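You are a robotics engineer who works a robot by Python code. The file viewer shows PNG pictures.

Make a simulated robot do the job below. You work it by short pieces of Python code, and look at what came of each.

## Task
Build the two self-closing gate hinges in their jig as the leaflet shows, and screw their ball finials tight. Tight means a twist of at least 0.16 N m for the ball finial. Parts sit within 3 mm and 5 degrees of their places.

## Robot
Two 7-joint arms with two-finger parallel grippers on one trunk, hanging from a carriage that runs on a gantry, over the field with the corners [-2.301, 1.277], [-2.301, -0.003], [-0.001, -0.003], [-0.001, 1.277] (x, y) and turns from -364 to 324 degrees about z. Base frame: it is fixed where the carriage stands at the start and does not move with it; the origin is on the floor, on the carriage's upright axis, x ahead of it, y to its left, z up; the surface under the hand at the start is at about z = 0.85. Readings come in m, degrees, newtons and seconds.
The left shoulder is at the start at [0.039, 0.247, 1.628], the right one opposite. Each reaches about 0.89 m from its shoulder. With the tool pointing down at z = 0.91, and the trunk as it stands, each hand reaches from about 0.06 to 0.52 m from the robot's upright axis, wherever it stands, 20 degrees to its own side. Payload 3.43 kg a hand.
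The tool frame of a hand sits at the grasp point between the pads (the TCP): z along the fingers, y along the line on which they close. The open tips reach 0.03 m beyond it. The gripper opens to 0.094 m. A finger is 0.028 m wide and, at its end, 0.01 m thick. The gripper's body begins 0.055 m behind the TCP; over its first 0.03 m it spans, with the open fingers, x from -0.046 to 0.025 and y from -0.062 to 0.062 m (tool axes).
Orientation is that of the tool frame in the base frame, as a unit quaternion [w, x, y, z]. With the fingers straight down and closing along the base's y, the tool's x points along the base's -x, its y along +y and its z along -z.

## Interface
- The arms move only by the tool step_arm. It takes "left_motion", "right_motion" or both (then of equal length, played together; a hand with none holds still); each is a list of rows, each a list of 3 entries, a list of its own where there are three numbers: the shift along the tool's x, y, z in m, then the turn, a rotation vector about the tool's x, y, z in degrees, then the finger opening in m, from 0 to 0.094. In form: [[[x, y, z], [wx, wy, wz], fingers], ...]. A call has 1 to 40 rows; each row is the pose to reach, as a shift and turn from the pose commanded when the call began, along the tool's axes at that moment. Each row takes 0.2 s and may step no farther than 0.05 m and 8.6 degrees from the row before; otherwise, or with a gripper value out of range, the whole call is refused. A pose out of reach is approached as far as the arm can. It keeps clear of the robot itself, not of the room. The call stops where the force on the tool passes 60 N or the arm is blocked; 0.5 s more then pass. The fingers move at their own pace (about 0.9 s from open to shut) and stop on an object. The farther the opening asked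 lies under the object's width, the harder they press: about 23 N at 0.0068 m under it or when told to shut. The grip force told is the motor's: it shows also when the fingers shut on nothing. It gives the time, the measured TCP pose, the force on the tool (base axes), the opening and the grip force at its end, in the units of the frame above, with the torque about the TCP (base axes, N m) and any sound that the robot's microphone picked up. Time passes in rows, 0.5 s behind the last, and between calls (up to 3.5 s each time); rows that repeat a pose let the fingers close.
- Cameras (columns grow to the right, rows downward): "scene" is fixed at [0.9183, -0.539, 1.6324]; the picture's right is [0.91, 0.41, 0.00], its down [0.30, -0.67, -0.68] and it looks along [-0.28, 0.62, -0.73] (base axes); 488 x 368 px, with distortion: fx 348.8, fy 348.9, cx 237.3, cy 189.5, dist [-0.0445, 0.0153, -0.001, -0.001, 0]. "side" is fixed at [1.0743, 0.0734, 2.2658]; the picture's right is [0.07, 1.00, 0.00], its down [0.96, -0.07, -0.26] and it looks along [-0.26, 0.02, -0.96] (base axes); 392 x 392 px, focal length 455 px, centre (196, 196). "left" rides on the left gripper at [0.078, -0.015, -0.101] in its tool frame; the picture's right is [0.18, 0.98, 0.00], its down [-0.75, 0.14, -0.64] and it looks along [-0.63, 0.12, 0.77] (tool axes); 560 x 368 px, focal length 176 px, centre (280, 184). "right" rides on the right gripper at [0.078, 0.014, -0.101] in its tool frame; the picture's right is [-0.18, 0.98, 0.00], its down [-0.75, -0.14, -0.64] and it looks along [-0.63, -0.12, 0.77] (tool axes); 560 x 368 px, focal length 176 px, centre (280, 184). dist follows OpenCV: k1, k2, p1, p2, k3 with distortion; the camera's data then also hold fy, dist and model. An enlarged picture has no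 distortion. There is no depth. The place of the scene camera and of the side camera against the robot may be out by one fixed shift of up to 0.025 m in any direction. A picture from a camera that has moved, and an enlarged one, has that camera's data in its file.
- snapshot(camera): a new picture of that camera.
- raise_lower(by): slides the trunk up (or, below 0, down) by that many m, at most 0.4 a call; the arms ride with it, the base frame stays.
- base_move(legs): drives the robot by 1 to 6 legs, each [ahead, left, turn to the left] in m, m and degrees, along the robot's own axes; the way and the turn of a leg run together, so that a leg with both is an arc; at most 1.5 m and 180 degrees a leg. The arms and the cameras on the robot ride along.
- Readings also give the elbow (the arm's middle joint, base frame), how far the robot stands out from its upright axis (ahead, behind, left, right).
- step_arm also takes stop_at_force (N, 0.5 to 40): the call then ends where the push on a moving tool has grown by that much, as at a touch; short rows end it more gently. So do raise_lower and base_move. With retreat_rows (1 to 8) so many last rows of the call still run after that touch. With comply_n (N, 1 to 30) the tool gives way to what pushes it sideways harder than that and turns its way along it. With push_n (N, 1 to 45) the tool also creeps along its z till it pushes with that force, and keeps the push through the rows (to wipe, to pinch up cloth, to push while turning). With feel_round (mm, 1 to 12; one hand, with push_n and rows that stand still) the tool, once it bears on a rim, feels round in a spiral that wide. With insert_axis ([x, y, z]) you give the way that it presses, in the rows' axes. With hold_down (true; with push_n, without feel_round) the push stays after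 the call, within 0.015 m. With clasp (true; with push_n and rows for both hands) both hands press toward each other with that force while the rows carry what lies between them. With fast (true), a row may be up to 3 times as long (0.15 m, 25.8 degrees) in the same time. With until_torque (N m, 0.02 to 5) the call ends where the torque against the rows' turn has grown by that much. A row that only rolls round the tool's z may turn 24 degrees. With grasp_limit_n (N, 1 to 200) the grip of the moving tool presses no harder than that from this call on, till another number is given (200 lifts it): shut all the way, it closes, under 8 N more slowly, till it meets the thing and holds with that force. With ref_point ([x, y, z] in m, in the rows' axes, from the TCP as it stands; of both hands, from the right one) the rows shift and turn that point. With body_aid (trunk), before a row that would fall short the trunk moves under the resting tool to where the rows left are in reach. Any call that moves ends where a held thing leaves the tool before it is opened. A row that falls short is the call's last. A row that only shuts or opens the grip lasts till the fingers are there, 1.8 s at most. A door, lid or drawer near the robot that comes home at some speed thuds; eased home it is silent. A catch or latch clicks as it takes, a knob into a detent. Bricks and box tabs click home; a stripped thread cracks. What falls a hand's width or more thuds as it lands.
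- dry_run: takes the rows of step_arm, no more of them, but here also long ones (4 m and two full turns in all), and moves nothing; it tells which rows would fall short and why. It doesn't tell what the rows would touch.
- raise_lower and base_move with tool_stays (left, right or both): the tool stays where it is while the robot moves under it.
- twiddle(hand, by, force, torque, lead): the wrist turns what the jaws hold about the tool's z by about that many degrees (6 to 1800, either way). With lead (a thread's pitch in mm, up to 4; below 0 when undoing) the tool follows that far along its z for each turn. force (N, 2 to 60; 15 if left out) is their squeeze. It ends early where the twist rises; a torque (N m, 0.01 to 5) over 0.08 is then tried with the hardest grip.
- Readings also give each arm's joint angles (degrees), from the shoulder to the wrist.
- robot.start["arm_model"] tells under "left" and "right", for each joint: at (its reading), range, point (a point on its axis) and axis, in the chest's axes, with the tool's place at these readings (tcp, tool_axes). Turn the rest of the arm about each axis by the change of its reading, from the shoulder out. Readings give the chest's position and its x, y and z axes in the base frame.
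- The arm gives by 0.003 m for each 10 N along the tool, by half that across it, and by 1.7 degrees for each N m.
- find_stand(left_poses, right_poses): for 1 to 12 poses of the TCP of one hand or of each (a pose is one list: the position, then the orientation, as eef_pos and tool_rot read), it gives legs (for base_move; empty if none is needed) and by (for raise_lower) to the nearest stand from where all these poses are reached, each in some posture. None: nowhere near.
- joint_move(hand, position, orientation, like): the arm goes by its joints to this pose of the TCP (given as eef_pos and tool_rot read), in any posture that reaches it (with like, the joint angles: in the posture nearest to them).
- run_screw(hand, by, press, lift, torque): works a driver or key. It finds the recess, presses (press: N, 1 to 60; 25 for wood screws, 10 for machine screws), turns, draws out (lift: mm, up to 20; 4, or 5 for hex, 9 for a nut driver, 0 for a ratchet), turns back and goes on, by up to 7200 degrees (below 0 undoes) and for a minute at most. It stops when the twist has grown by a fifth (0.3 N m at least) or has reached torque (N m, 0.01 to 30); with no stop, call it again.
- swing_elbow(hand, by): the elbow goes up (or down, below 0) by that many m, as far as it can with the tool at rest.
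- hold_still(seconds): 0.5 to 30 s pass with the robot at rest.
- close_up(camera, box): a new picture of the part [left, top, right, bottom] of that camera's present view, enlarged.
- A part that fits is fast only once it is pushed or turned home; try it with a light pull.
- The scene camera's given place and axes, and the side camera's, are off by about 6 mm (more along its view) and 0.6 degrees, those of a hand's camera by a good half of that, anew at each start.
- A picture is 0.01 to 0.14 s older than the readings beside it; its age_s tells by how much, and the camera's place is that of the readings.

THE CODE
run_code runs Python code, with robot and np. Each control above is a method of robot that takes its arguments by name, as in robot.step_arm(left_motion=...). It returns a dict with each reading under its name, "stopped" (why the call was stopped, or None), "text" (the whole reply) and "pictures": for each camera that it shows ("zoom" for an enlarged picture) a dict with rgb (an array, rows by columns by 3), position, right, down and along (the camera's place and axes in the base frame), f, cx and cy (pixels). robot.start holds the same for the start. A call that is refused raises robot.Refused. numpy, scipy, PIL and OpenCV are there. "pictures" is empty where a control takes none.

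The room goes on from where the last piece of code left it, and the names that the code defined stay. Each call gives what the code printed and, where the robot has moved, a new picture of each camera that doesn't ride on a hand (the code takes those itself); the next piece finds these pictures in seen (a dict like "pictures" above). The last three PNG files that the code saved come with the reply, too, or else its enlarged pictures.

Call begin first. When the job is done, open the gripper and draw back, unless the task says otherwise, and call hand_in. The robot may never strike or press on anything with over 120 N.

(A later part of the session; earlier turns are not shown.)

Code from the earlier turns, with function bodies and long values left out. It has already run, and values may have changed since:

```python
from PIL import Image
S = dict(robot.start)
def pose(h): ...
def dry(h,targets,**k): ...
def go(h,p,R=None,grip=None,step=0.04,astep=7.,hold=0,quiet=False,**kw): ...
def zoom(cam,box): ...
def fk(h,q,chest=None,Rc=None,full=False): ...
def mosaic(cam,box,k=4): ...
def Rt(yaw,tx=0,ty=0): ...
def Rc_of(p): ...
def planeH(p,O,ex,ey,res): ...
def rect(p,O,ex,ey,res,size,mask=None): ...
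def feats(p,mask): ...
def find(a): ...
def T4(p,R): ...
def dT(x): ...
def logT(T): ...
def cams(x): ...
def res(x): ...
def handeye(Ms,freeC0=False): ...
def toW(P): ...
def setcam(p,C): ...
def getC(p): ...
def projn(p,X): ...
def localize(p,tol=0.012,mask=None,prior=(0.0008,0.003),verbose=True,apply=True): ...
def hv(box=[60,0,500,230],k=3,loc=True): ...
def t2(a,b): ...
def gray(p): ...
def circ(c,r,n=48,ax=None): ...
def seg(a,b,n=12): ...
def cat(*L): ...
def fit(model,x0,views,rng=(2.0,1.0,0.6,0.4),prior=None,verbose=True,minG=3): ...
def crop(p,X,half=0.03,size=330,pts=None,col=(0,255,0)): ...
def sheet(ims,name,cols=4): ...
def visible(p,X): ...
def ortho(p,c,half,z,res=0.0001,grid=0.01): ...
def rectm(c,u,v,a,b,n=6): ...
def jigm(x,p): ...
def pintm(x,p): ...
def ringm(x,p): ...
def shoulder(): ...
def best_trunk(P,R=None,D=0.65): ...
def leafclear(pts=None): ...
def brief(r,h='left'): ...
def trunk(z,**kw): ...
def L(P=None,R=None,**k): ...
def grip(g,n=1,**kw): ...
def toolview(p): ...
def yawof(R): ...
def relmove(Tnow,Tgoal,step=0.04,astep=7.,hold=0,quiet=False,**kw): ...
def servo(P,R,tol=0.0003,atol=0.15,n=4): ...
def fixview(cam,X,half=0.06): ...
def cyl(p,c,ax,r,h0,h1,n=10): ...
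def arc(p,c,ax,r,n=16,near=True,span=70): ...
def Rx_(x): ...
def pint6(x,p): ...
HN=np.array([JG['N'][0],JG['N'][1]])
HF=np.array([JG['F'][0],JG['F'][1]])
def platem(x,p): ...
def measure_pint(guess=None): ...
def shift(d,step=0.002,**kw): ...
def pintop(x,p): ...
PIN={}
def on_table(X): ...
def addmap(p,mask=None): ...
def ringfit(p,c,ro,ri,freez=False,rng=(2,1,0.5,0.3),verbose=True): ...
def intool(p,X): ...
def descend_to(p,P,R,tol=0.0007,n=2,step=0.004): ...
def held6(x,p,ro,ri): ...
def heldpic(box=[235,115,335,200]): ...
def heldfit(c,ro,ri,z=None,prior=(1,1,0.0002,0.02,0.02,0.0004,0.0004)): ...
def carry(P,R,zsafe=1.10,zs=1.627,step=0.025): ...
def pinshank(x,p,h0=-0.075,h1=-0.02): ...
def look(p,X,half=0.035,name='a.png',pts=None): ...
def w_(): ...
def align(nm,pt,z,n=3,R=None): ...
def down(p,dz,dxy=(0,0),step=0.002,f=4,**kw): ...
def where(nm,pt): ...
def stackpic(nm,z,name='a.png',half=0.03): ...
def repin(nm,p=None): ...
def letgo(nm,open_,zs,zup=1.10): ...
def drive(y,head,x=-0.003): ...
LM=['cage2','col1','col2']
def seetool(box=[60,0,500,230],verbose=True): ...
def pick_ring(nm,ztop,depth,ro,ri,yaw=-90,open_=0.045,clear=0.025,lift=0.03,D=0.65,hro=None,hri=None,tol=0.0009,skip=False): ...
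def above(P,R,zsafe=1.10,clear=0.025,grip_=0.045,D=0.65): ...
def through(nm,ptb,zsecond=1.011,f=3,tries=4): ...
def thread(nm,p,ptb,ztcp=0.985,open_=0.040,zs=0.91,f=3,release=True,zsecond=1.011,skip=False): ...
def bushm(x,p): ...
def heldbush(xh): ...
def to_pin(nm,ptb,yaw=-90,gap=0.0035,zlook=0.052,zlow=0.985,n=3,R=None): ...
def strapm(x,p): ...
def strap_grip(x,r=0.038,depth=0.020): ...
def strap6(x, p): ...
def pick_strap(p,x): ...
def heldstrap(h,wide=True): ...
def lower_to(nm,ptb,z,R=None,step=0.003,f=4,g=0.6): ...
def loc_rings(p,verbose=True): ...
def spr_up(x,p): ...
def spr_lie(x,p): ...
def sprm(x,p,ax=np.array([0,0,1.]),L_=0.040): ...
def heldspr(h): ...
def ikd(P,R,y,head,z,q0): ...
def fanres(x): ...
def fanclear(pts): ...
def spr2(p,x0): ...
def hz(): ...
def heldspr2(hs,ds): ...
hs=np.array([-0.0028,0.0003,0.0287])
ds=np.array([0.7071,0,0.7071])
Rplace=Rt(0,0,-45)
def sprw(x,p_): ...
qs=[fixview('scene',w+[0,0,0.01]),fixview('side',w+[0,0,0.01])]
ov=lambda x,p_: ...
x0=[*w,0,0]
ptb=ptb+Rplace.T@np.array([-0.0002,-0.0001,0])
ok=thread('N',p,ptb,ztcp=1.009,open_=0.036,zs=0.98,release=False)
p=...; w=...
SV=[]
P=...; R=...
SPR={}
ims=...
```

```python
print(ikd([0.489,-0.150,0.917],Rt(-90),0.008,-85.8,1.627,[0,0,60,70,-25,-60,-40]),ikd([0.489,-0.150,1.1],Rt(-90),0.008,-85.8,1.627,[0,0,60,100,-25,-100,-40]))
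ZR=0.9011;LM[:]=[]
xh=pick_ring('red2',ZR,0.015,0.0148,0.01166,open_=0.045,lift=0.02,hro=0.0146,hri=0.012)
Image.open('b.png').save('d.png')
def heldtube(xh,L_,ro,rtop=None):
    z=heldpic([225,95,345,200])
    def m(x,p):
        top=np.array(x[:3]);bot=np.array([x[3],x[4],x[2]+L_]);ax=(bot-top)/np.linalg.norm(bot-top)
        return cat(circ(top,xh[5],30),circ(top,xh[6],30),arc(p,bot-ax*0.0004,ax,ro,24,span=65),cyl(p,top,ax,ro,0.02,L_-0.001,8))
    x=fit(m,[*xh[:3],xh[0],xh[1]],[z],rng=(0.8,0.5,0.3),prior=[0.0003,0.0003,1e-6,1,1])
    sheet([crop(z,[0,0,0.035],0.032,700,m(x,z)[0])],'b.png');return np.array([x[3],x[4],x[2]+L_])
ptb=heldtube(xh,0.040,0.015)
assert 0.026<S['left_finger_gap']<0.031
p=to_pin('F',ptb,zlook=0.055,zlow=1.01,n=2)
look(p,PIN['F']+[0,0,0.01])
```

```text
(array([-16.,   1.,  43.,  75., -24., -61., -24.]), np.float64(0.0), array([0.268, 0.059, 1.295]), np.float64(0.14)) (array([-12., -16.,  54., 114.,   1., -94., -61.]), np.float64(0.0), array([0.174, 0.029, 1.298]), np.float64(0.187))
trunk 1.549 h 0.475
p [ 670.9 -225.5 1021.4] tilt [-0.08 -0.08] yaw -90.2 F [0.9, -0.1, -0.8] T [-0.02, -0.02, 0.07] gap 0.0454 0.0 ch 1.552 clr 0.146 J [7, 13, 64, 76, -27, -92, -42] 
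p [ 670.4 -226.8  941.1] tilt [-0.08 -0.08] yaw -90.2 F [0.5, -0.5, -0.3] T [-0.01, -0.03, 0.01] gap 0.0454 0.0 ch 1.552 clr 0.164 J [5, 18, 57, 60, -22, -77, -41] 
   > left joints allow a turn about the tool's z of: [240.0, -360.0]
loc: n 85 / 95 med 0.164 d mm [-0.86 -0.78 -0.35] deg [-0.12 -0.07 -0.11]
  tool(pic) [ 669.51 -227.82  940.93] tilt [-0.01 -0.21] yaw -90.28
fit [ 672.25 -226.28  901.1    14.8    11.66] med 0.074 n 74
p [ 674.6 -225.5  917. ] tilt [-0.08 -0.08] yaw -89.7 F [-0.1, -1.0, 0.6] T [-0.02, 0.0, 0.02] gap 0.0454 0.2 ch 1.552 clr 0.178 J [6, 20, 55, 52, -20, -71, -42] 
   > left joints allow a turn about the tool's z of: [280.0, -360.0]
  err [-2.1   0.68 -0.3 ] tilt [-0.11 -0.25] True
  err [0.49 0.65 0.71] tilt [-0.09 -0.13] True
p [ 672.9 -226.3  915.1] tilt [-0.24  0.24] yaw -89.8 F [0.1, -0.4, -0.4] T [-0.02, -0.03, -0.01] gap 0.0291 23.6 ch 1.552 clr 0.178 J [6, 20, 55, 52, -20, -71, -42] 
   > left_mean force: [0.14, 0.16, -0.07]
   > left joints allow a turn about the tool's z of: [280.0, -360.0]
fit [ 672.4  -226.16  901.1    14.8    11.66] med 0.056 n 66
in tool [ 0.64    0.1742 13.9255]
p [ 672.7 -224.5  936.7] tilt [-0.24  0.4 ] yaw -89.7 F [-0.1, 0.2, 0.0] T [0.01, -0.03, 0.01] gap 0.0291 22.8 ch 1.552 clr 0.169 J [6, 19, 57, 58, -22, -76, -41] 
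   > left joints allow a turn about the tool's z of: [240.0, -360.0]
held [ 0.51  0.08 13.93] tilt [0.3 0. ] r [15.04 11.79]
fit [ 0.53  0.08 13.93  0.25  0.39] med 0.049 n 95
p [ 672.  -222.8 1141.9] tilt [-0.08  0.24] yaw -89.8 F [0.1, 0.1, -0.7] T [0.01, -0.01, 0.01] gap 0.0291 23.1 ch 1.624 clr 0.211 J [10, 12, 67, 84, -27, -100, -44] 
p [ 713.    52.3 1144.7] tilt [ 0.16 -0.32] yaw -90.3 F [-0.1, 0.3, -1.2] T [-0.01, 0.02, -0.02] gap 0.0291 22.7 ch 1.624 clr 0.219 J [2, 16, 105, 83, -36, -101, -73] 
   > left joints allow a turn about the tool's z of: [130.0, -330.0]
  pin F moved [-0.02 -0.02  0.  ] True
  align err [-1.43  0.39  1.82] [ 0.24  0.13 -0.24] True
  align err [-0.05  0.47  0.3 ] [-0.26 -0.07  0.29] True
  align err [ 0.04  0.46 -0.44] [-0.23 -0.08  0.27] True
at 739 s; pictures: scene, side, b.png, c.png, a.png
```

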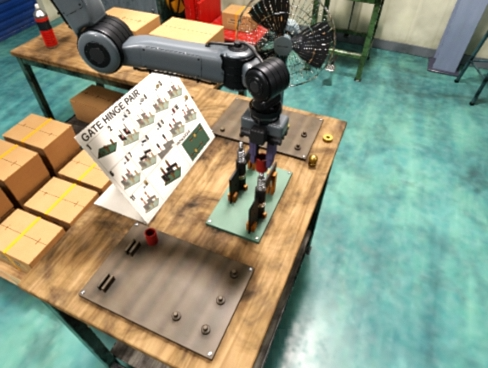

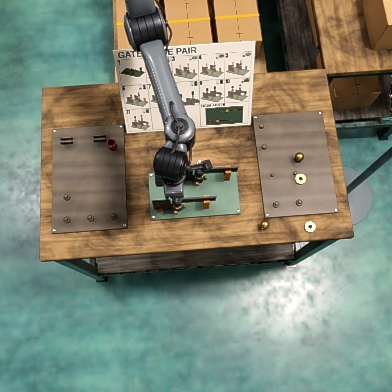

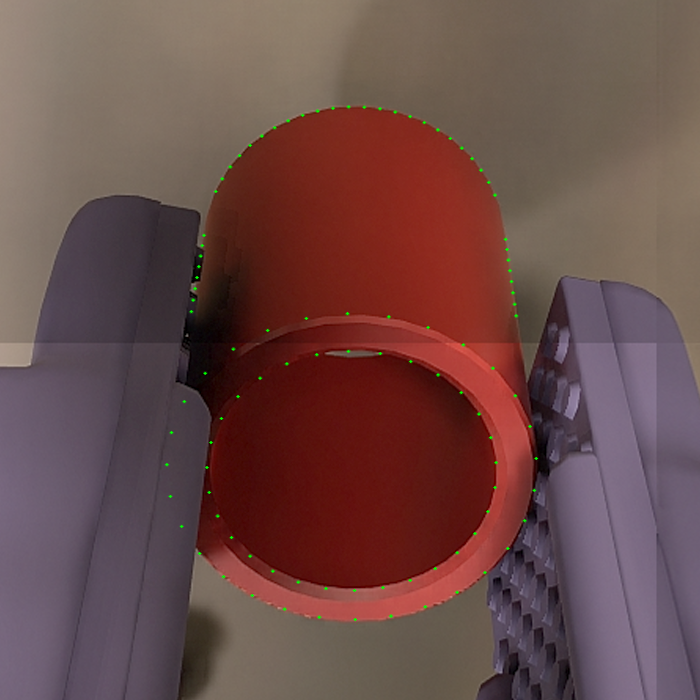

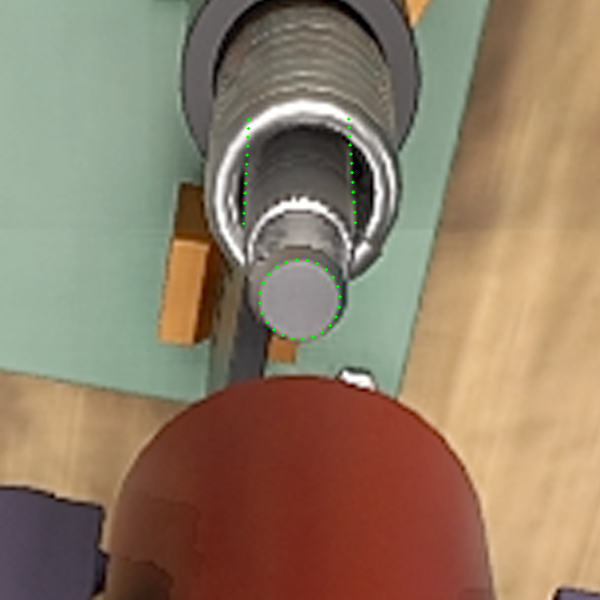

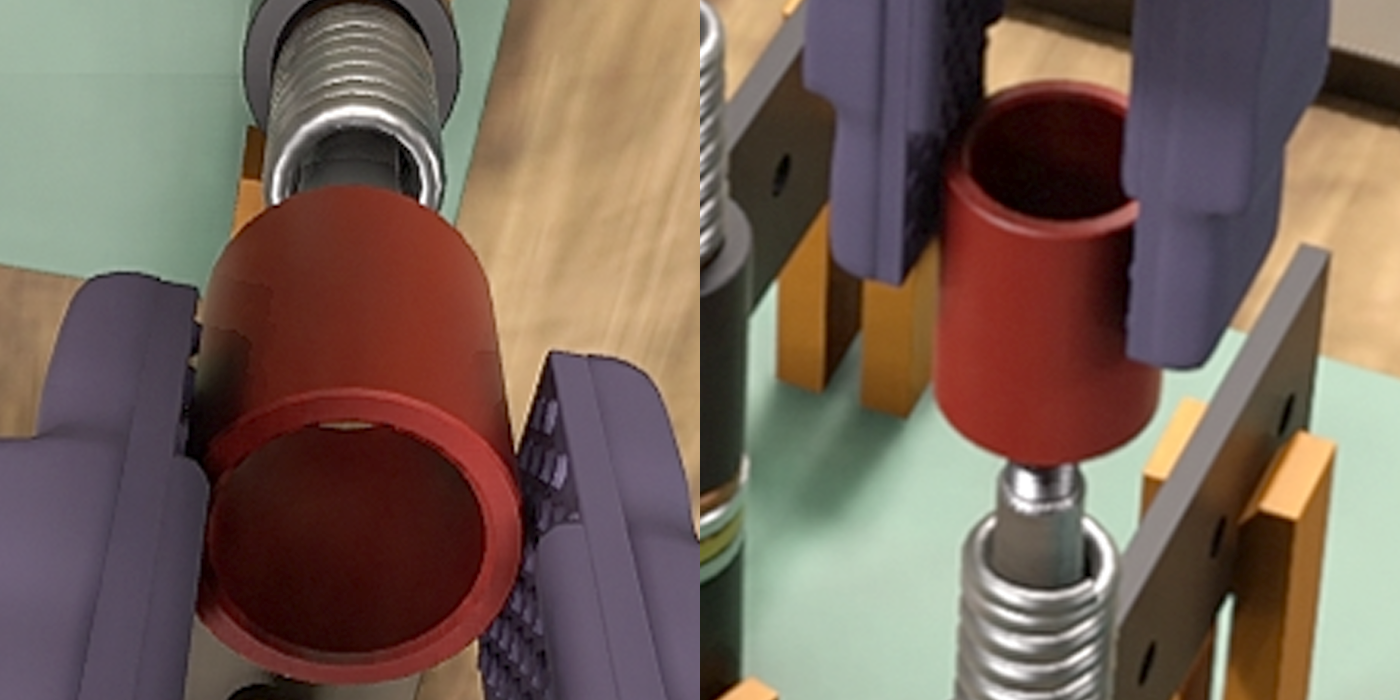

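```python
def sleeve_on(nm,ptb):
    keep=PIN[nm].copy();PIN[nm][:2]=keep[:2]+0.8*(SPR[nm][:2]-keep[:2])
    try:
        r=lower_to(nm,ptb,1.0095,Rt(-90),step=0.002,f=3);assert not r['stopped']
        p=through(nm,ptb,zsecond=0.996,f=3)
        if p is None: p=where(nm,ptb);look(p,p['w']);return False
    finally: PIN[nm]=keep
    r=lower_to(nm,ptb,0.962,step=0.0015,f=4)
    p=where(nm,ptb)
    if p['w'][2]>0.969: look(p,p['w']);return False
    letgo(nm,0.042,0.985);return True
print(sleeve_on('F',ptb))
```

```text
part at [-0.36 -0.71] z 1038.4 tcp z 1092.3 True
  rot err [-0.24 -0.08  0.27]
p [ 714.6   52.1 1062.6] tilt [-0.    0.16] yaw -89.8 F [-0.4, -1.1, -0.9] T [0.01, 0.01, -0.03] gap 0.0291 23.1 ch 1.624 clr 0.219 J [-5, 16, 98, 70, -32, -86, -69] 
   > left joints allow a turn about the tool's z of: [210.0, -360.0]
  part at [-0.42  0.69] z 1009.1 tcp z 1063.1 True
p [ 713.7   51.6 1050.4] tilt [-0.    0.16] yaw -89.8 F [0.0, 0.2, -1.0] T [-0.03, 0.01, 0.01] gap 0.0291 23.2 ch 1.624 clr 0.221 J [-6, 17, 96, 67, -31, -83, -69] 
   > left joints allow a turn about the tool's z of: [220.0, -360.0]
  part at [-0.01  0.6 ] z 996.4 tcp z 1050.3 True
  part at [0.35 0.85] z 996.4 tcp z 1050.3 True
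p [ 715.5   50.5 1021.1] tilt [-0.    0.16] yaw -89.8 F [0.0, -0.2, 0.6] T [0.0, 0.0, -0.01] gap 0.0291 23.2 ch 1.624 clr 0.228 J [-7, 18, 93, 60, -28, -77, -69] | STOP stopped in row 23 (left hand): the force on the tool changed by as much as was asked; the commanded pose now lies on the row's line, as far along as the tool got
   > left joints allow a turn about the tool's z of: [240.0, -360.0]
   > stopped in row 23 (left hand): the force on the tool changed by as much as was asked; the commanded pose now lies on the row's line, as far along as the tool got
  part at [ 1.4  -0.43] z 967.1 tcp z 1021.0 True
p [ 715.5   50.5 1021.1] tilt [-0.    0.16] yaw -89.8 F [0.1, -0.6, 0.5] T [0.01, -0.03, 0.01] gap 0.0423 0.1 ch 1.624 clr 0.228 J [-7, 18, 93, 60, -28, -77, -69] 
   > left_mean force: [-0.02, 0.11, -0.06]
   > left joints allow a turn about the tool's z of: [240.0, -360.0]
p [ 713.4   49.4 1100.4] tilt [-0.    0.16] yaw -89.8 F [0.4, -0.8, 0.3] T [0.03, -0.04, 0.0] gap 0.0423 0.0 ch 1.624 clr 0.217 J [-2, 16, 101, 76, -35, -93, -69] 
   > left joints allow a turn about the tool's z of: [150.0, -350.0]
True
at 756 s; pictures: scene, side, a.png
```

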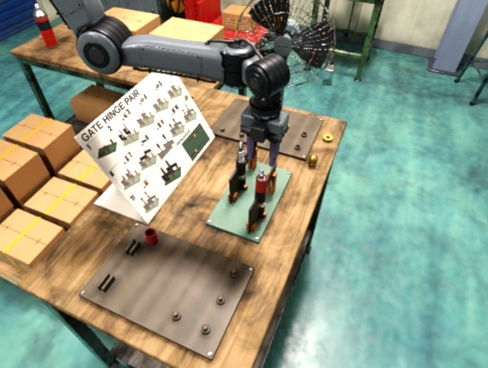

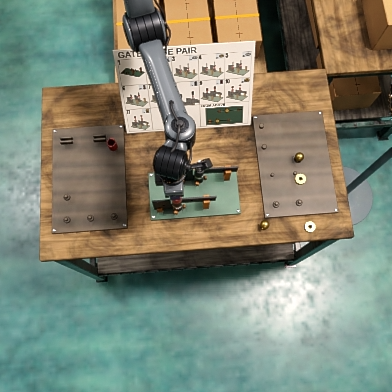

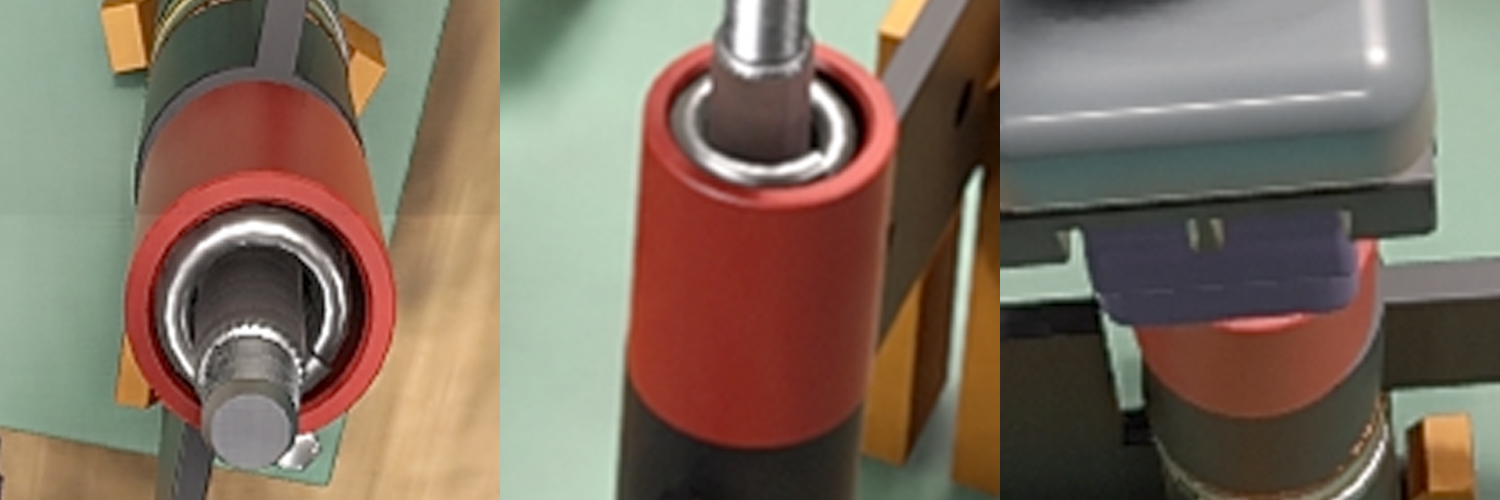

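```python
xh=pick_ring('red1',ZR,0.014,0.0148,0.01166,open_=0.044,lift=0.02,hro=0.015,hri=0.0118)
ptb=heldtube(xh,0.040,0.015)
assert 0.026<S['left_finger_gap']<0.031
P,R=pose('left');L([P[0]+0.06,P[1]-0.01,1.0],R,step=0.015,quiet=True)
p=to_pin('N',ptb,zlook=0.055,zlow=1.01,n=2)
print(sleeve_on('N',ptb))
```

```text
trunk 1.627 h 0.278
p [ 490.1 -148.5 1042.2] tilt [ 0.   -0.32] yaw -90.0 F [-0.1, 0.6, -0.8] T [0.01, 0.0, 0.02] gap 0.0439 0.0 ch 1.624 clr 0.160 J [-5, -14, 51, 101, 53, -84, -109] 
   > left hand out of reach, approached as far as the arm can: row 5 (row 5: the arm would meet the robot's body; short by 0.014 m and 0.0 degrees)
   > left joints allow a turn about the tool's z of: [0.0, -70.0]
loc: n 254 / 299 med 0.202 d mm [-1.85 -0.56  0.63] deg [ 0.07  0.08 -0.  ]
  tool(pic) [ 488.11 -148.94 1042.72] tilt [-0.08 -0.25] yaw -90.00
fit [ 488.91 -150.14  901.1    14.8    11.66] med 0.068 n 75
p [ 490.2 -148.6 1042.2] tilt [ 0.08 -0.24] yaw -90.0 F [-0.2, -0.4, 1.0] T [0.02, 0.0, -0.03] gap 0.0439 0.1 ch 1.624 clr 0.160 J [-5, -14, 51, 101, 53, -84, -109] 
   > left hand out of reach, approached as far as the arm can: row 1 (row 1: the arm would meet the robot's body; short by 0.004 m and 0.0 degrees)
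   > left joints allow a turn about the tool's z of: [0.0, -70.0]
  err [   0.7    -1.06 -125.56] tilt [-0.05 -0.26] True
  err [   0.69   -1.09 -125.6 ] tilt [-0.04 -0.25] True
  err [   0.59   -1.16 -125.76] tilt [-0.07 -0.25] True
p [ 490.3 -148.6 1042.3] tilt [ 0.08 -0.24] yaw -90.0 F [0.9, -0.4, -0.9] T [0.01, 0.0, -0.01] gap 0.0 15.7 ch 1.624 clr 0.160 J [-5, -14, 51, 101, 53, -84, -109] 
   > left_mean force: [-0.11, -0.1, 0.0]
   > left joints allow a turn about the tool's z of: [0.0, -70.0]
fit [ 488.85 -150.23  901.1    14.8    11.66] med 0.088 n 75
in tool [ -0.5736   0.7178 141.6634]
p [ 490.  -150.  1062.2] tilt [ 0.08 -0.24] yaw -90.0 F [-0.3, 0.6, -0.2] T [0.0, 0.01, 0.02] gap 0.0 16.0 ch 1.624 clr 0.168 J [-9, -11, 45, 104, 56, -89, -106] 
   > left joints allow a turn about the tool's z of: [40.0, -300.0]
held [ -0.18   0.08 141.66] tilt [-0.  0.] r [14.99 11.81]
fit [ -0.12   0.24 141.66  -2.54   0.77] med 0.057 n 43
Traceback (most recent call last):
  File "code89", line 3, in <module>
    assert 0.026<S['left_finger_gap']<0.031
           ^^^^^^^^^^^^^^^^^^^^^^^^^^^^^^^^
AssertionError
at 765 s; pictures: scene, side, b.png
```

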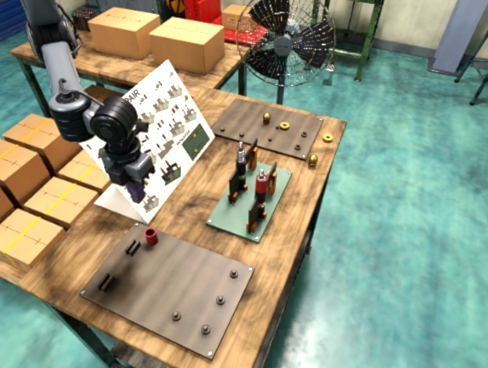

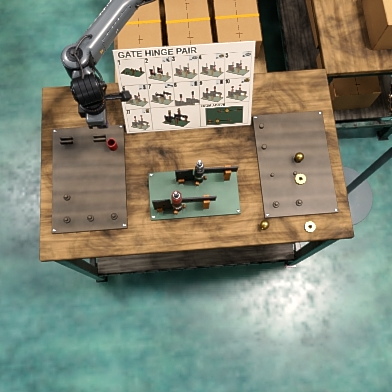

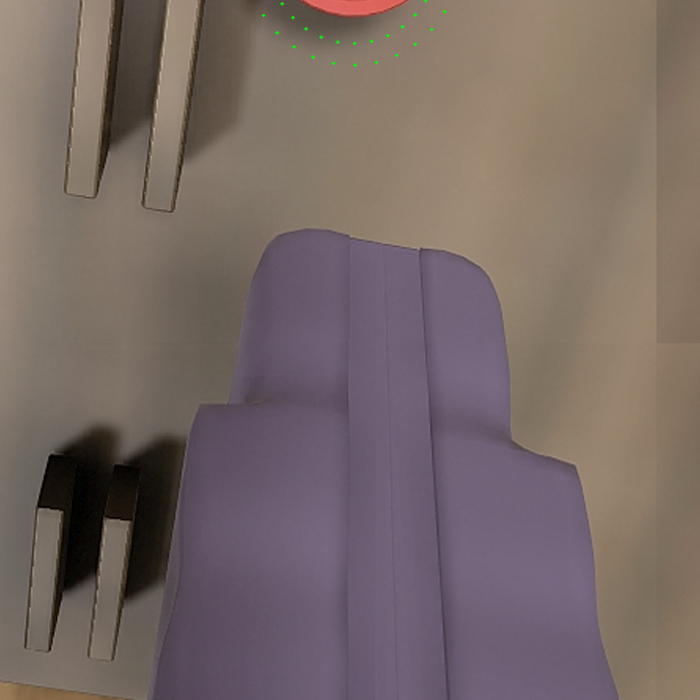

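```python
_go=go
def go(*a,**k):
    r=_go(*a,**k)
    assert 'out of reach' not in r['text'],r['text']
    return r
_rel=relmove
def relmove(*a,**k):
    r=_rel(*a,**k)
    assert 'out of reach' not in r['text'],r['text']
    return r
L([0.66,-0.17,1.10],Rt(-90),grip=0.044)
drive(0.004,-86,x=-0.10)
print(dry('left',[([0.489,-0.15,1.05],Rt(-90)),([0.489,-0.15,0.915],Rt(-90))]))
```

```text
p [ 661.  -170.8 1097.4] tilt [-0.49  0.16] yaw -90.0 F [0.4, -0.1, 0.0] T [0.0, -0.01, -0.02] gap 0.0438 0.0 ch 1.624 clr 0.203 J [4, 12, 55, 81, 48, -95, -108] 
   > left joints allow a turn about the tool's z of: [170.0, -310.0]
p [ 561.7 -173.5 1098.1] tilt [-0.16  0.16] yaw -90.1 F [-0.1, -0.4, 0.0] T [0.01, -0.03, -0.02] gap 0.0438 0.0 ch 1.623 clr 0.190 J [4, 12, 55, 81, 48, -95, -108] 
[-0.1014, 0.0042, -86.0] right [-0.3185, -0.4628, 1.1393] [-0.3416, -0.1023, 1.286]
every row is in reach
at 768 s; pictures: scene, side
```

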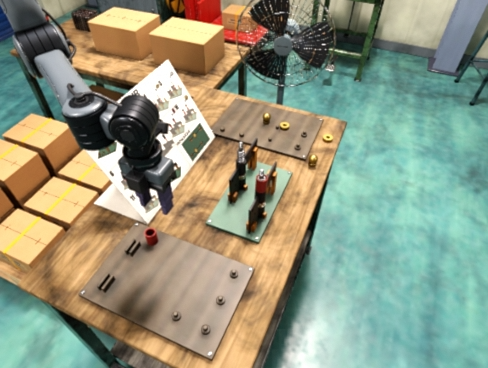

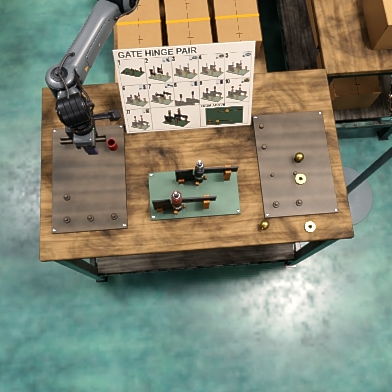

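```python
L([0.489,-0.150,1.0],Rt(-90),step=0.02)
print(fk('left',S['left_joint angles'],full=True)[2][3:6])
assert leafclear()>0.11
L([0.489,-0.150,0.942],Rt(-90),step=0.015,hold=1)
print(fk('left',S['left_joint angles'],full=True)[2][3:6])
assert leafclear()>0.095
xh=pick_ring('red1',ZR,0.014,0.0148,0.01166,open_=0.044,lift=0.02,hro=0.015,hri=0.0118,skip=True)
ptb=heldtube(xh,0.040,0.015)
```

```text
p [ 488.7 -150.1 1000.3] tilt [-0.16  0.16] yaw -90.1 F [-0.2, 1.1, -1.1] T [0.01, -0.05, 0.01] gap 0.0438 0.1 ch 1.623 clr 0.142 J [8, -2, 68, 79, 40, -77, -110] 
   > left joints allow a turn about the tool's z of: [240.0, -360.0]
[[ 0.165  -0.0788  1.2888]
 [ 0.4193 -0.1782  1.2077]
 [ 0.4905 -0.1517  1.1897]]
p [ 489.9 -147.6  942.9] tilt [ 0.   -0.32] yaw -90.0 F [0.1, 0.2, -0.1] T [-0.02, 0.01, 0.0] gap 0.0438 0.1 ch 1.623 clr 0.124 J [13, 0, 77, 66, 32, -65, -110] 
   > left joints allow a turn about the tool's z of: [240.0, -360.0]
[[ 0.18   -0.1022  1.2943]
 [ 0.4242 -0.1715  1.165 ]
 [ 0.4908 -0.1475  1.1322]]
loc: n 75 / 86 med 0.217 d mm [-1.01 -1.43 -1.06] deg [0.05 0.11 0.01]
  tool(pic) [ 488.72 -148.95  941.76] tilt [-0.11 -0.28] yaw -89.99
fit [ 488.95 -150.09  901.1    14.8    11.66] med 0.07 n 75
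p [ 490.3 -151.6  918.1] tilt [ 0.32 -0.16] yaw -89.8 F [-0.6, 0.8, 0.0] T [0.02, 0.01, -0.02] gap 0.0438 0.1 ch 1.623 clr 0.117 J [14, 2, 79, 59, 28, -60, -108] 
   > left joints allow a turn about the tool's z of: [280.0, -350.0]
  err [-0.26  1.55 -0.02] tilt [ 0.28 -0.06] True
  err [0.25 0.46 1.1 ] tilt [ 0.26 -0.12] True
  err [ 0.35 -0.06 -0.18] tilt [ 0.24 -0.09] True
p [ 490.6 -150.1  917.6] tilt [0.32 0.  ] yaw -89.8 F [-0.2, 0.4, 0.2] T [-0.03, -0.01, 0.0] gap 0.0291 22.9 ch 1.623 clr 0.116 J [14, 1, 79, 59, 28, -60, -108] 
   > left_mean force: [-0.19, 0.14, 0.2]
   > left joints allow a turn about the tool's z of: [280.0, -350.0]
fit [ 488.82 -150.12  901.1    14.8    11.66] med 0.064 n 69
in tool [ 0.0112  0.2465 16.023 ]
p [ 490.2 -149.3  939. ] tilt [ 0.32 -0.16] yaw -89.8 F [0.7, 0.2, -0.9] T [0.03, 0.0, 0.0] gap 0.0291 23.1 ch 1.623 clr 0.122 J [13, 0, 77, 65, 31, -64, -109] 
   > left joints allow a turn about the tool's z of: [250.0, -360.0]
held [-0.03  0.27 16.03] tilt [0.3 0.1] r [14.88 11.66]
fit [-0.04  0.28 16.03 -0.14  0.09] med 0.034 n 93
at 778 s; pictures: scene, side, b.png
```

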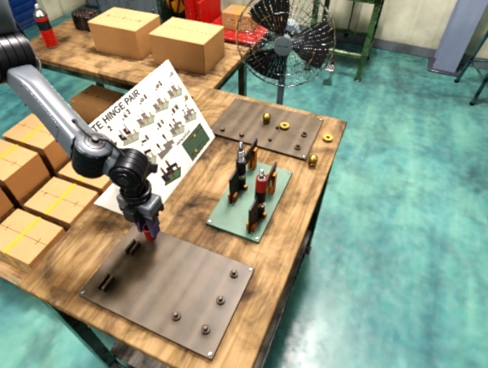

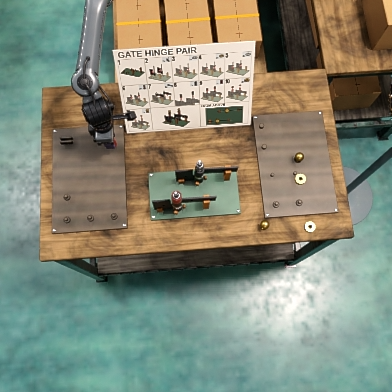

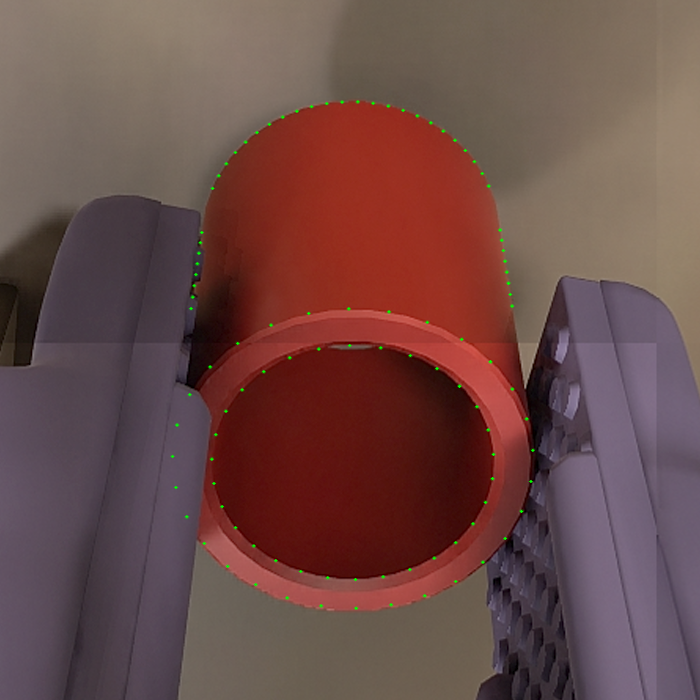

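```python
L([0.53,-0.16,1.03],Rt(-90),step=0.015,quiet=True)
L([0.56,-0.16,1.135],Rt(-100),step=0.015)
drive(0.16,-74)
p=to_pin('N',ptb,zlook=0.055,zlow=1.01,n=2)
ptb2=heldtube(xh,0.040,0.015);assert np.linalg.norm(ptb2-ptb)<0.0005
print(sleeve_on('N',ptb))
```

```text
p [ 561.1 -160.7 1134. ] tilt [-0.15  0.18] yaw -100.0 F [1.0, -0.1, -1.6] T [-0.01, -0.04, -0.02] gap 0.0291 23.2 ch 1.623 clr 0.194 J [-1, 13, 54, 89, 44, -102, -112] 
   > left joints allow a turn about the tool's z of: [140.0, -70.0]
p [ 681.7  136.3 1134.7] tilt [-0.09  0.24] yaw -87.7 F [-0.5, -0.1, -1.3] T [0.04, -0.02, 0.02] gap 0.0291 23.0 ch 1.623 clr 0.201 J [-1, 12, 54, 89, 44, -102, -112] 
[0.0009, 0.1552, -73.8] right [-0.1144, -0.3431, 1.1387] [-0.2147, 0.0062, 1.2855]
p [ 681.   137.2 1144.1] tilt [-0.    0.16] yaw -87.9 F [-0.2, 0.4, -0.6] T [0.02, 0.01, 0.0] gap 0.0291 22.9 ch 1.627 clr 0.207 J [-2, 13, 53, 90, 45, -103, -112] 
p [ 624.7  126.7 1145.8] tilt [ 0.16 -0.32] yaw -90.0 F [-0.2, -0.5, -1.4] T [0.01, 0.0, -0.02] gap 0.0291 22.7 ch 1.627 clr 0.189 J [-8, 6, 49, 102, 46, -105, -109] 
   > left joints allow a turn about the tool's z of: [130.0, -60.0]
  pin N moved [-0.11 -0.    0.  ] True
  align err [ 1.37 -2.12  1.12] [-0.09 -0.14  0.07] True
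  align err [-0.73  0.02 -1.58] [-0.12 -0.14  0.05] True
  align err [-0.69 -0.31 -0.26] [-0.12 -0.15  0.05] True
fit [-0.04  0.29 16.03 -0.09  0.06] med 0.04 n 89
  part at [0.36 0.29] z 1038.2 tcp z 1094.2 True
  rot err [-0.11 -0.15  0.05]
p [ 624.8  126.4 1066.5] tilt [-0.24  0.08] yaw -90.1 F [0.5, 0.1, -1.5] T [0.03, -0.02, -0.03] gap 0.0291 23.1 ch 1.627 clr 0.183 J [1, 1, 57, 89, 41, -90, -115] 
   > left joints allow a turn about the tool's z of: [170.0, -330.0]
  part at [ 0.01 -0.19] z 1009.8 tcp z 1065.8 True
p [ 624.2  126.6 1051.8] tilt [-0.08  0.08] yaw -90.1 F [0.3, -0.5, -1.3] T [0.0, 0.0, -0.02] gap 0.0291 23.4 ch 1.627 clr 0.182 J [2, 0, 59, 86, 40, -87, -115] 
   > left joints allow a turn about the tool's z of: [230.0, -360.0]
  part at [-0.36  0.03] z 995.7 tcp z 1051.7 True
  part at [-0.05  0.05] z 995.7 tcp z 1051.7 True
p [ 625.   126.5 1022.5] tilt [-0.08  0.08] yaw -90.1 F [-0.3, -0.7, -0.7] T [0.0, -0.03, 0.0] gap 0.0291 23.5 ch 1.628 clr 0.183 J [6, 0, 64, 80, 39, -81, -119] | STOP stopped in row 24 (left hand): the force on the tool changed by as much as was asked; the commanded pose now lies on the row's line, as far along as the tool got
   > left joints allow a turn about the tool's z of: [230.0, -360.0]
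   > stopped in row 24 (left hand): the force on the tool changed by as much as was asked; the commanded pose now lies on the row's line, as far along as the tool got
  part at [0.86 0.35] z 967.1 tcp z 1023.1 True
p [ 625.4  125.3 1023.4] tilt [-0.08  0.08] yaw -90.1 F [0.5, -0.9, 0.2] T [0.01, 0.0, 0.02] gap 0.0421 0.0 ch 1.628 clr 0.183 J [6, 0, 64, 80, 39, -81, -119] 
   > left_mean force: [-0.13, 0.22, -0.07]
   > left joints allow a turn about the tool's z of: [230.0, -360.0]
p [ 624.6  126.4 1098.9] tilt [-0.08  0.08] yaw -90.1 F [0.1, 0.3, -0.2] T [-0.01, -0.02, 0.0] gap 0.0421 0.1 ch 1.628 clr 0.185 J [-3, 3, 53, 94, 44, -96, -113] 
   > left joints allow a turn about the tool's z of: [150.0, -100.0]
True
at 808 s; pictures: scene, side, c.png, b.png, a.png
```

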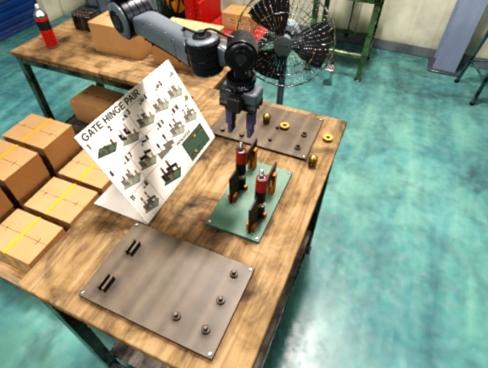

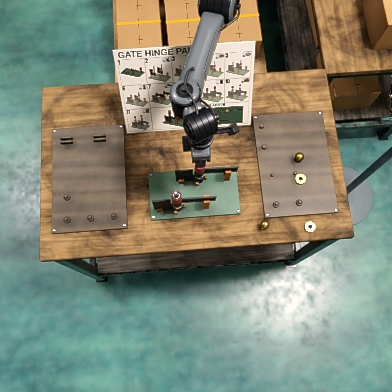

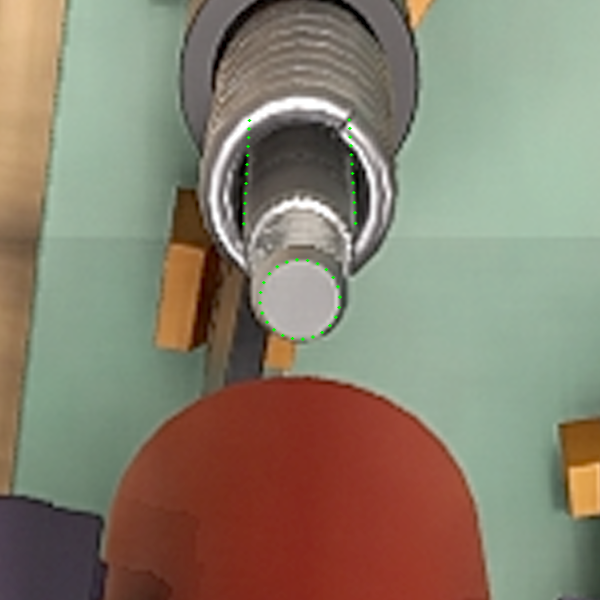

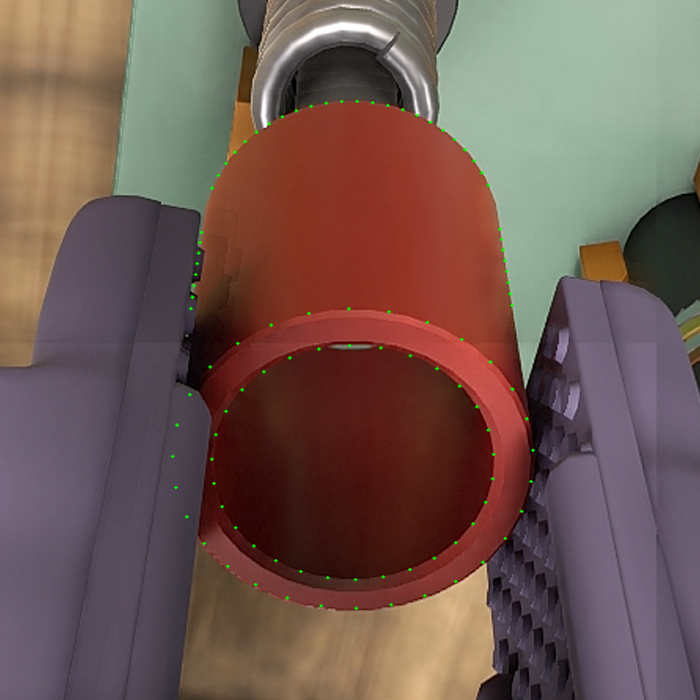

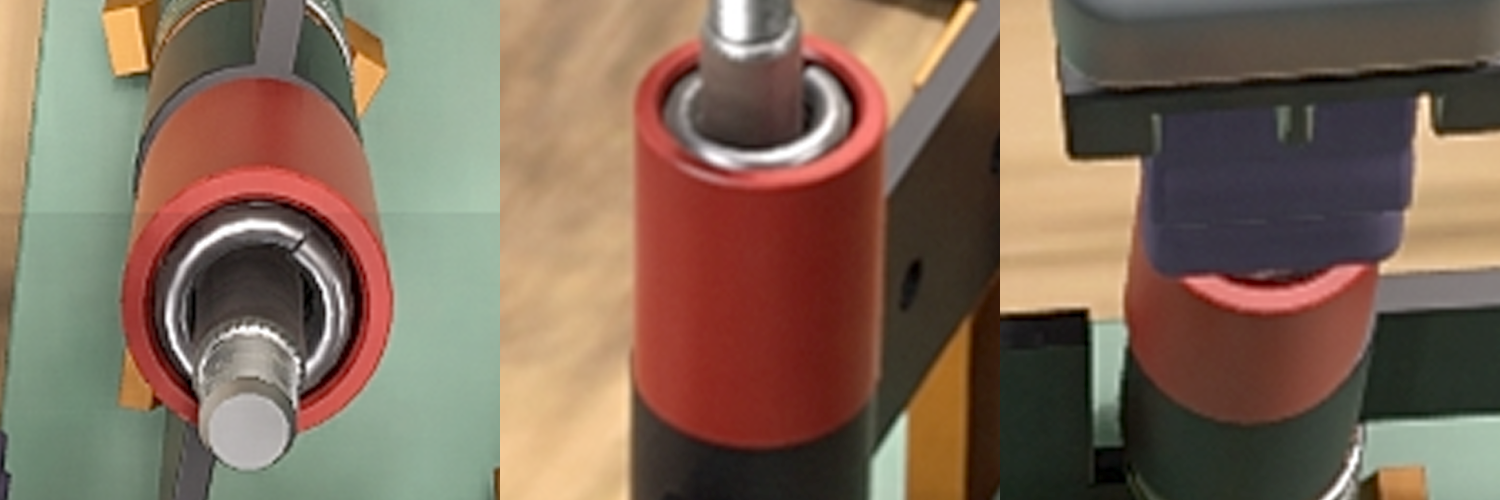

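```python
def survey(poses):
    out=[]
    for P,R in poses:
        L(P,R,grip=0.094,hold=1,quiet=True);out.append(seetool(verbose=False))
    return out
SV=survey([([0.66,0.07,1.11],Rt(-130)),([0.68,0.07,1.11],Rt(-90)),([0.70,0.09,1.11],Rt(0))])
def ringon(nm,z,ro,ri,vs):
    vv=[p for p in vs if visible(p,PIN[nm])]+[fixview('scene',[*PIN[nm][:2],z])]
    x=fit(ringm,[*PIN[nm][:2],z,ro,ri],vv,rng=(2,1.2,0.7,0.4),prior=[1,1,1,0.0003,0.0003],verbose=False)
    H={'N':HN,'F':HF}[nm]
    print(nm,'from pin',((x[:2]-PIN[nm][:2])*1000).round(2),'from jig',((x[:2]-H)*1000).round(2),'z %.2f'%(x[2]*1000),x[3:]*1000)
    return x,[crop(p,x[:3],0.03,400,ringm(x,p)[0]) for p in vv]
ims=[];SL={}
for nm in 'NF':
    PIN[nm]=fit(pintop,PIN[nm],[p for p in SV if visible(p,PIN[nm])],rng=(1,0.6,0.4),prior=[1,1,1e-6])
    SL[nm],im=ringon(nm,1.0065,0.0148,0.0117,SV);ims+=im
sheet(ims,'a.png',4);brief({})
```

```text
fit [ 624.33  127.04 1034.39] med 0.066 n 137
N from pin [ 0.18 -0.07] from jig [ 0.42 -0.05] z 1007.33 [13.5747 10.8393]
fit [ 714.04   51.05 1034.53] med 0.083 n 135
F from pin [0.89 0.94] from jig [0.86 0.32] z 1006.85 [14.9745 10.4894]
p [ 699.7   92.  1107.4] tilt [ 0.11 -0.  ] yaw -0.1 F [0.3, 0.7, 0.0] T [0.0, 0.0, -0.01] gap 0.0941 0.1 ch 1.626 clr 0.234 J [10, 17, 49, 72, 69, -93, -46]
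at 815 s; pictures: scene, side, a.png
```

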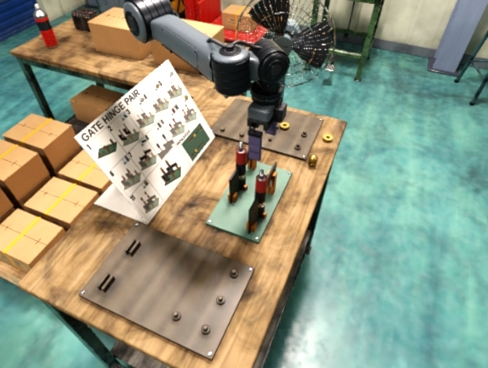

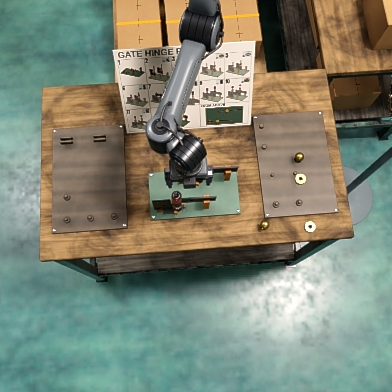

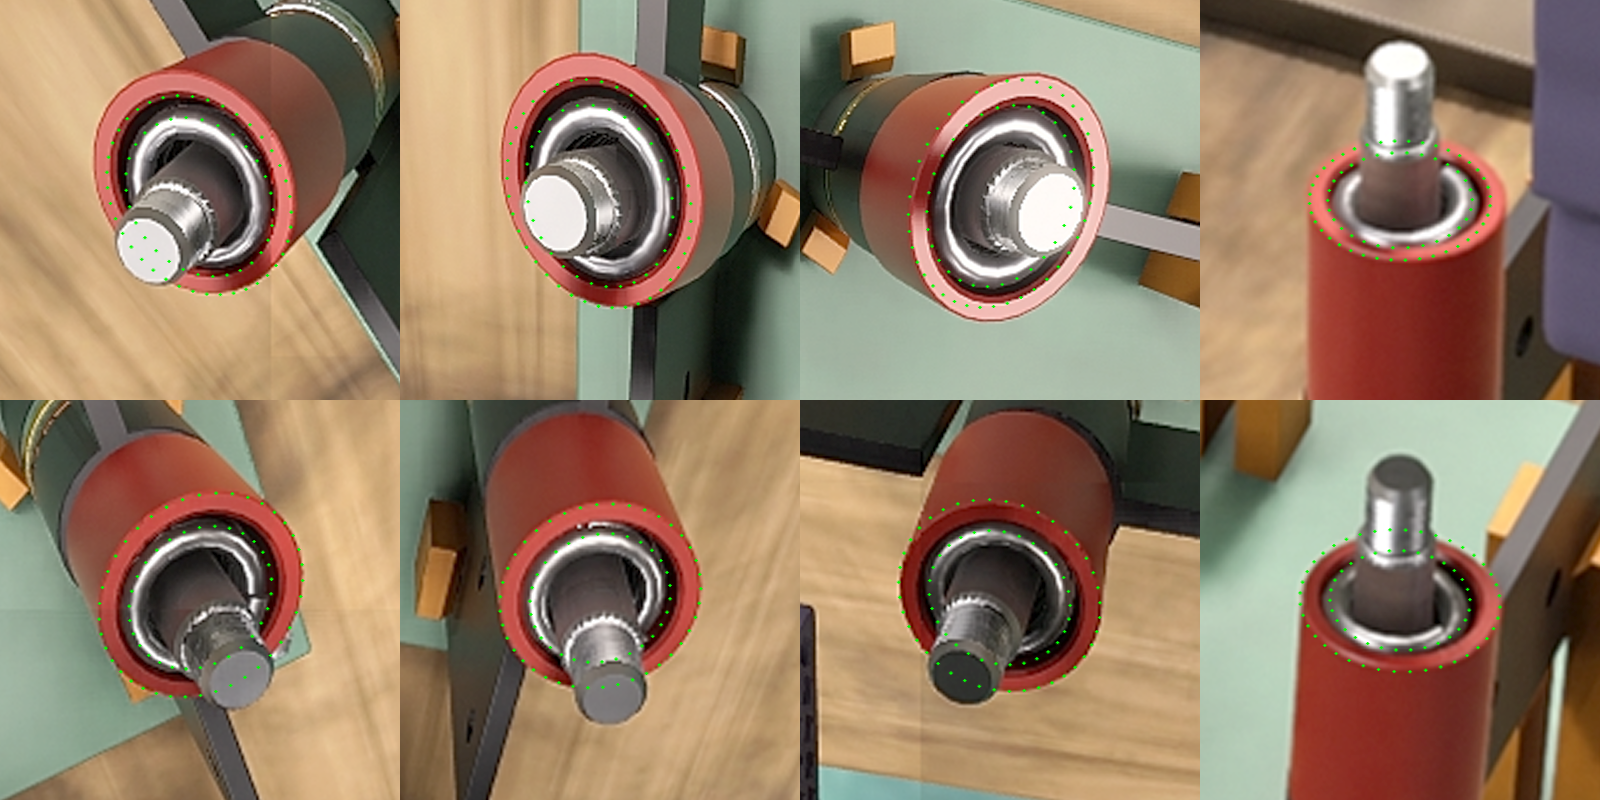

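```python
def tubeon(nm,z,ro,L_,vs,x0=None):
    vv=[p for p in vs if visible(p,PIN[nm])]+[fixview('scene',[*PIN[nm][:2],z])]
    ez=np.array([0,0,1.])
    m=lambda x,p:cat(arc(p,np.array(x[:3])-ez*0.0005,ez,ro,30,near=False,span=85),cyl(p,x[:3],ez,ro,-L_+0.001,-0.001,12))
    x=fit(m,[*(PIN[nm][:2] if x0 is None else x0),z],vv,rng=(1.5,1.0,0.6,0.4),prior=[1,1,0.001],verbose=False)
    H={'N':HN,'F':HF}[nm]
    print(nm,'from pin',((x[:2]-PIN[nm][:2])*1000).round(2),'from jig',((x[:2]-H)*1000).round(2),'z %.2f'%(x[2]*1000))
    return x,[crop(p,x[:3]-ez*0.005,0.03,400,m(x,p)[0]) for p in vv]
ims=[]
for nm in 'NF':
    SL[nm],im=tubeon(nm,1.0065,0.015,0.04,SV,PIN[nm][:2]+[0.0007,0]);ims+=im
sheet(ims,'a.png',4)
```

```text
N from pin [0.83 0.65] from jig [1.07 0.67] z 1004.14
F from pin [1.06 0.6 ] from jig [ 1.03 -0.02] z 1006.75
at 815 s; pictures: a.png
```

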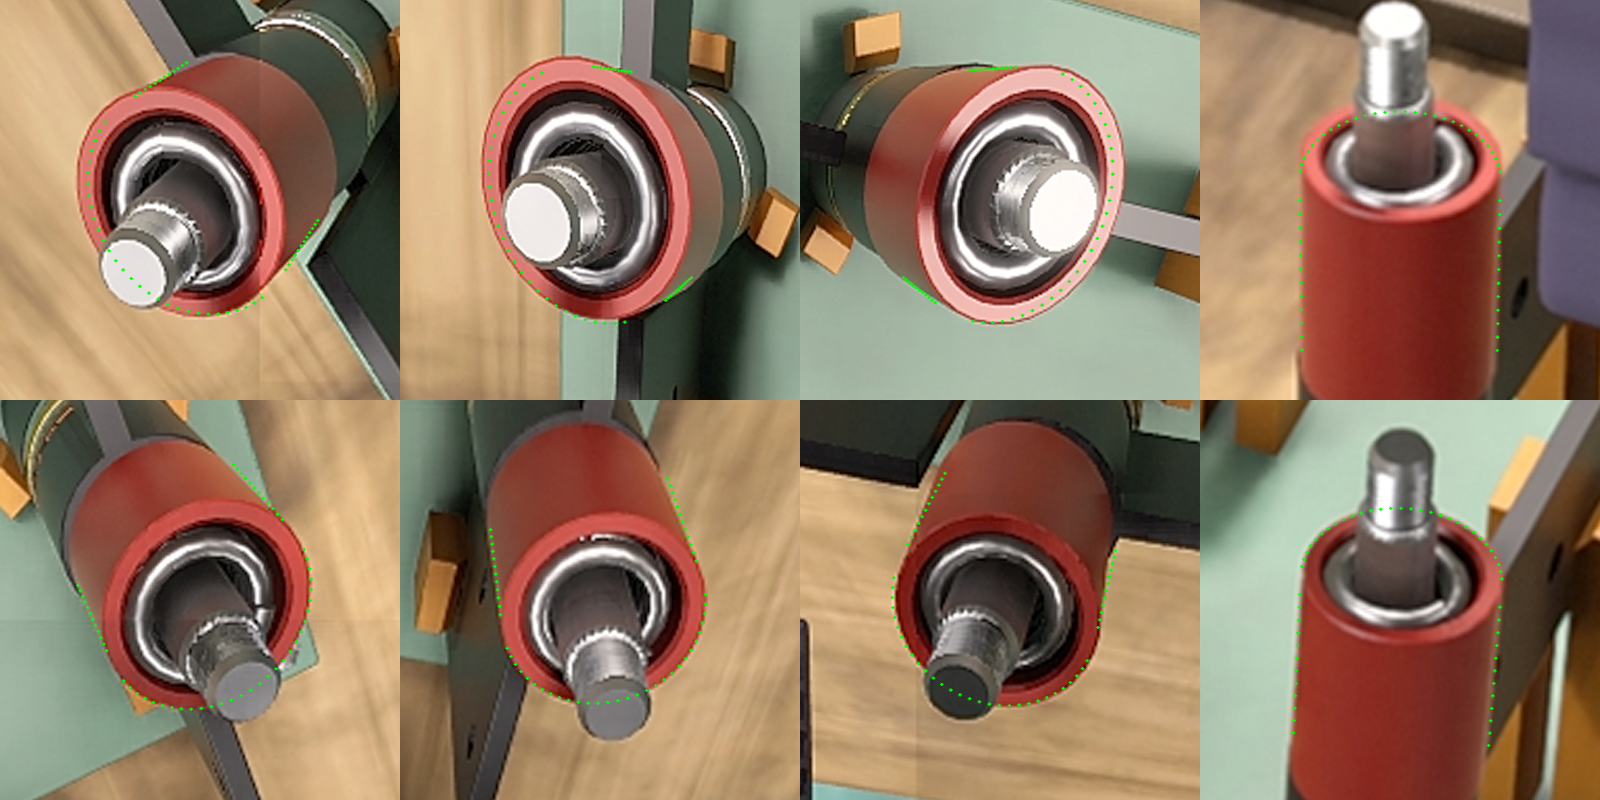

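```python
print(pose('left'))
```

```text
(array([0.6997, 0.092 , 1.1074]), array([[-1.   ,  0.002,  0.002],
       [ 0.002,  1.   , -0.   ],
       [-0.002,  0.   , -1.   ]]))
at 815 s; pictures: none, as the robot has not moved
```

```python
a=robot.snapshot(camera='scene')
from PIL import Image
Image.fromarray(a['pictures']['scene']['rgb']).resize((976,736),Image.LANCZOS).save('a.png')
```

```text
at 815 s; pictures: a.png
```

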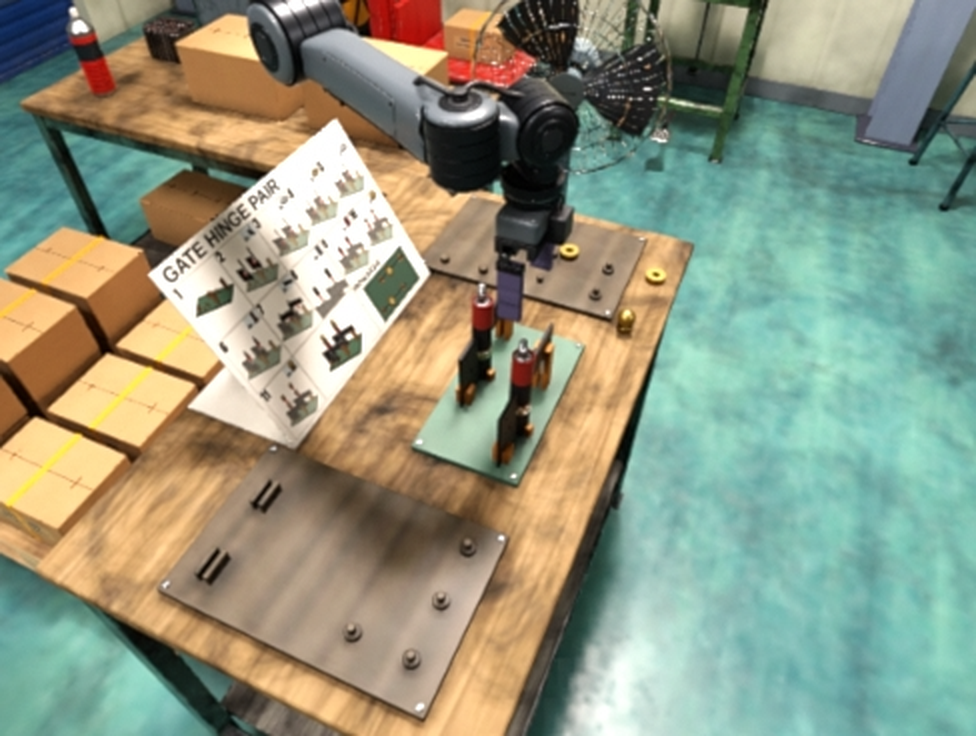

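```python
a=robot.close_up(camera='scene',box=[120,130,220,230])
b=robot.close_up(camera='side',box=[170,20,290,140])
print(a['pictures']['zoom']['rgb'].shape)
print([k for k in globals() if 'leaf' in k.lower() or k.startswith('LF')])
import os;print(sorted(os.listdir('.')))
```

```text
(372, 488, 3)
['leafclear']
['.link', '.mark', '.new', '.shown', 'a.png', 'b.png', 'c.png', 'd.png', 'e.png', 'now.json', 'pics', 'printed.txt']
at 815 s; pictures: 2555_zoom.png, 2556_zoom.png
```

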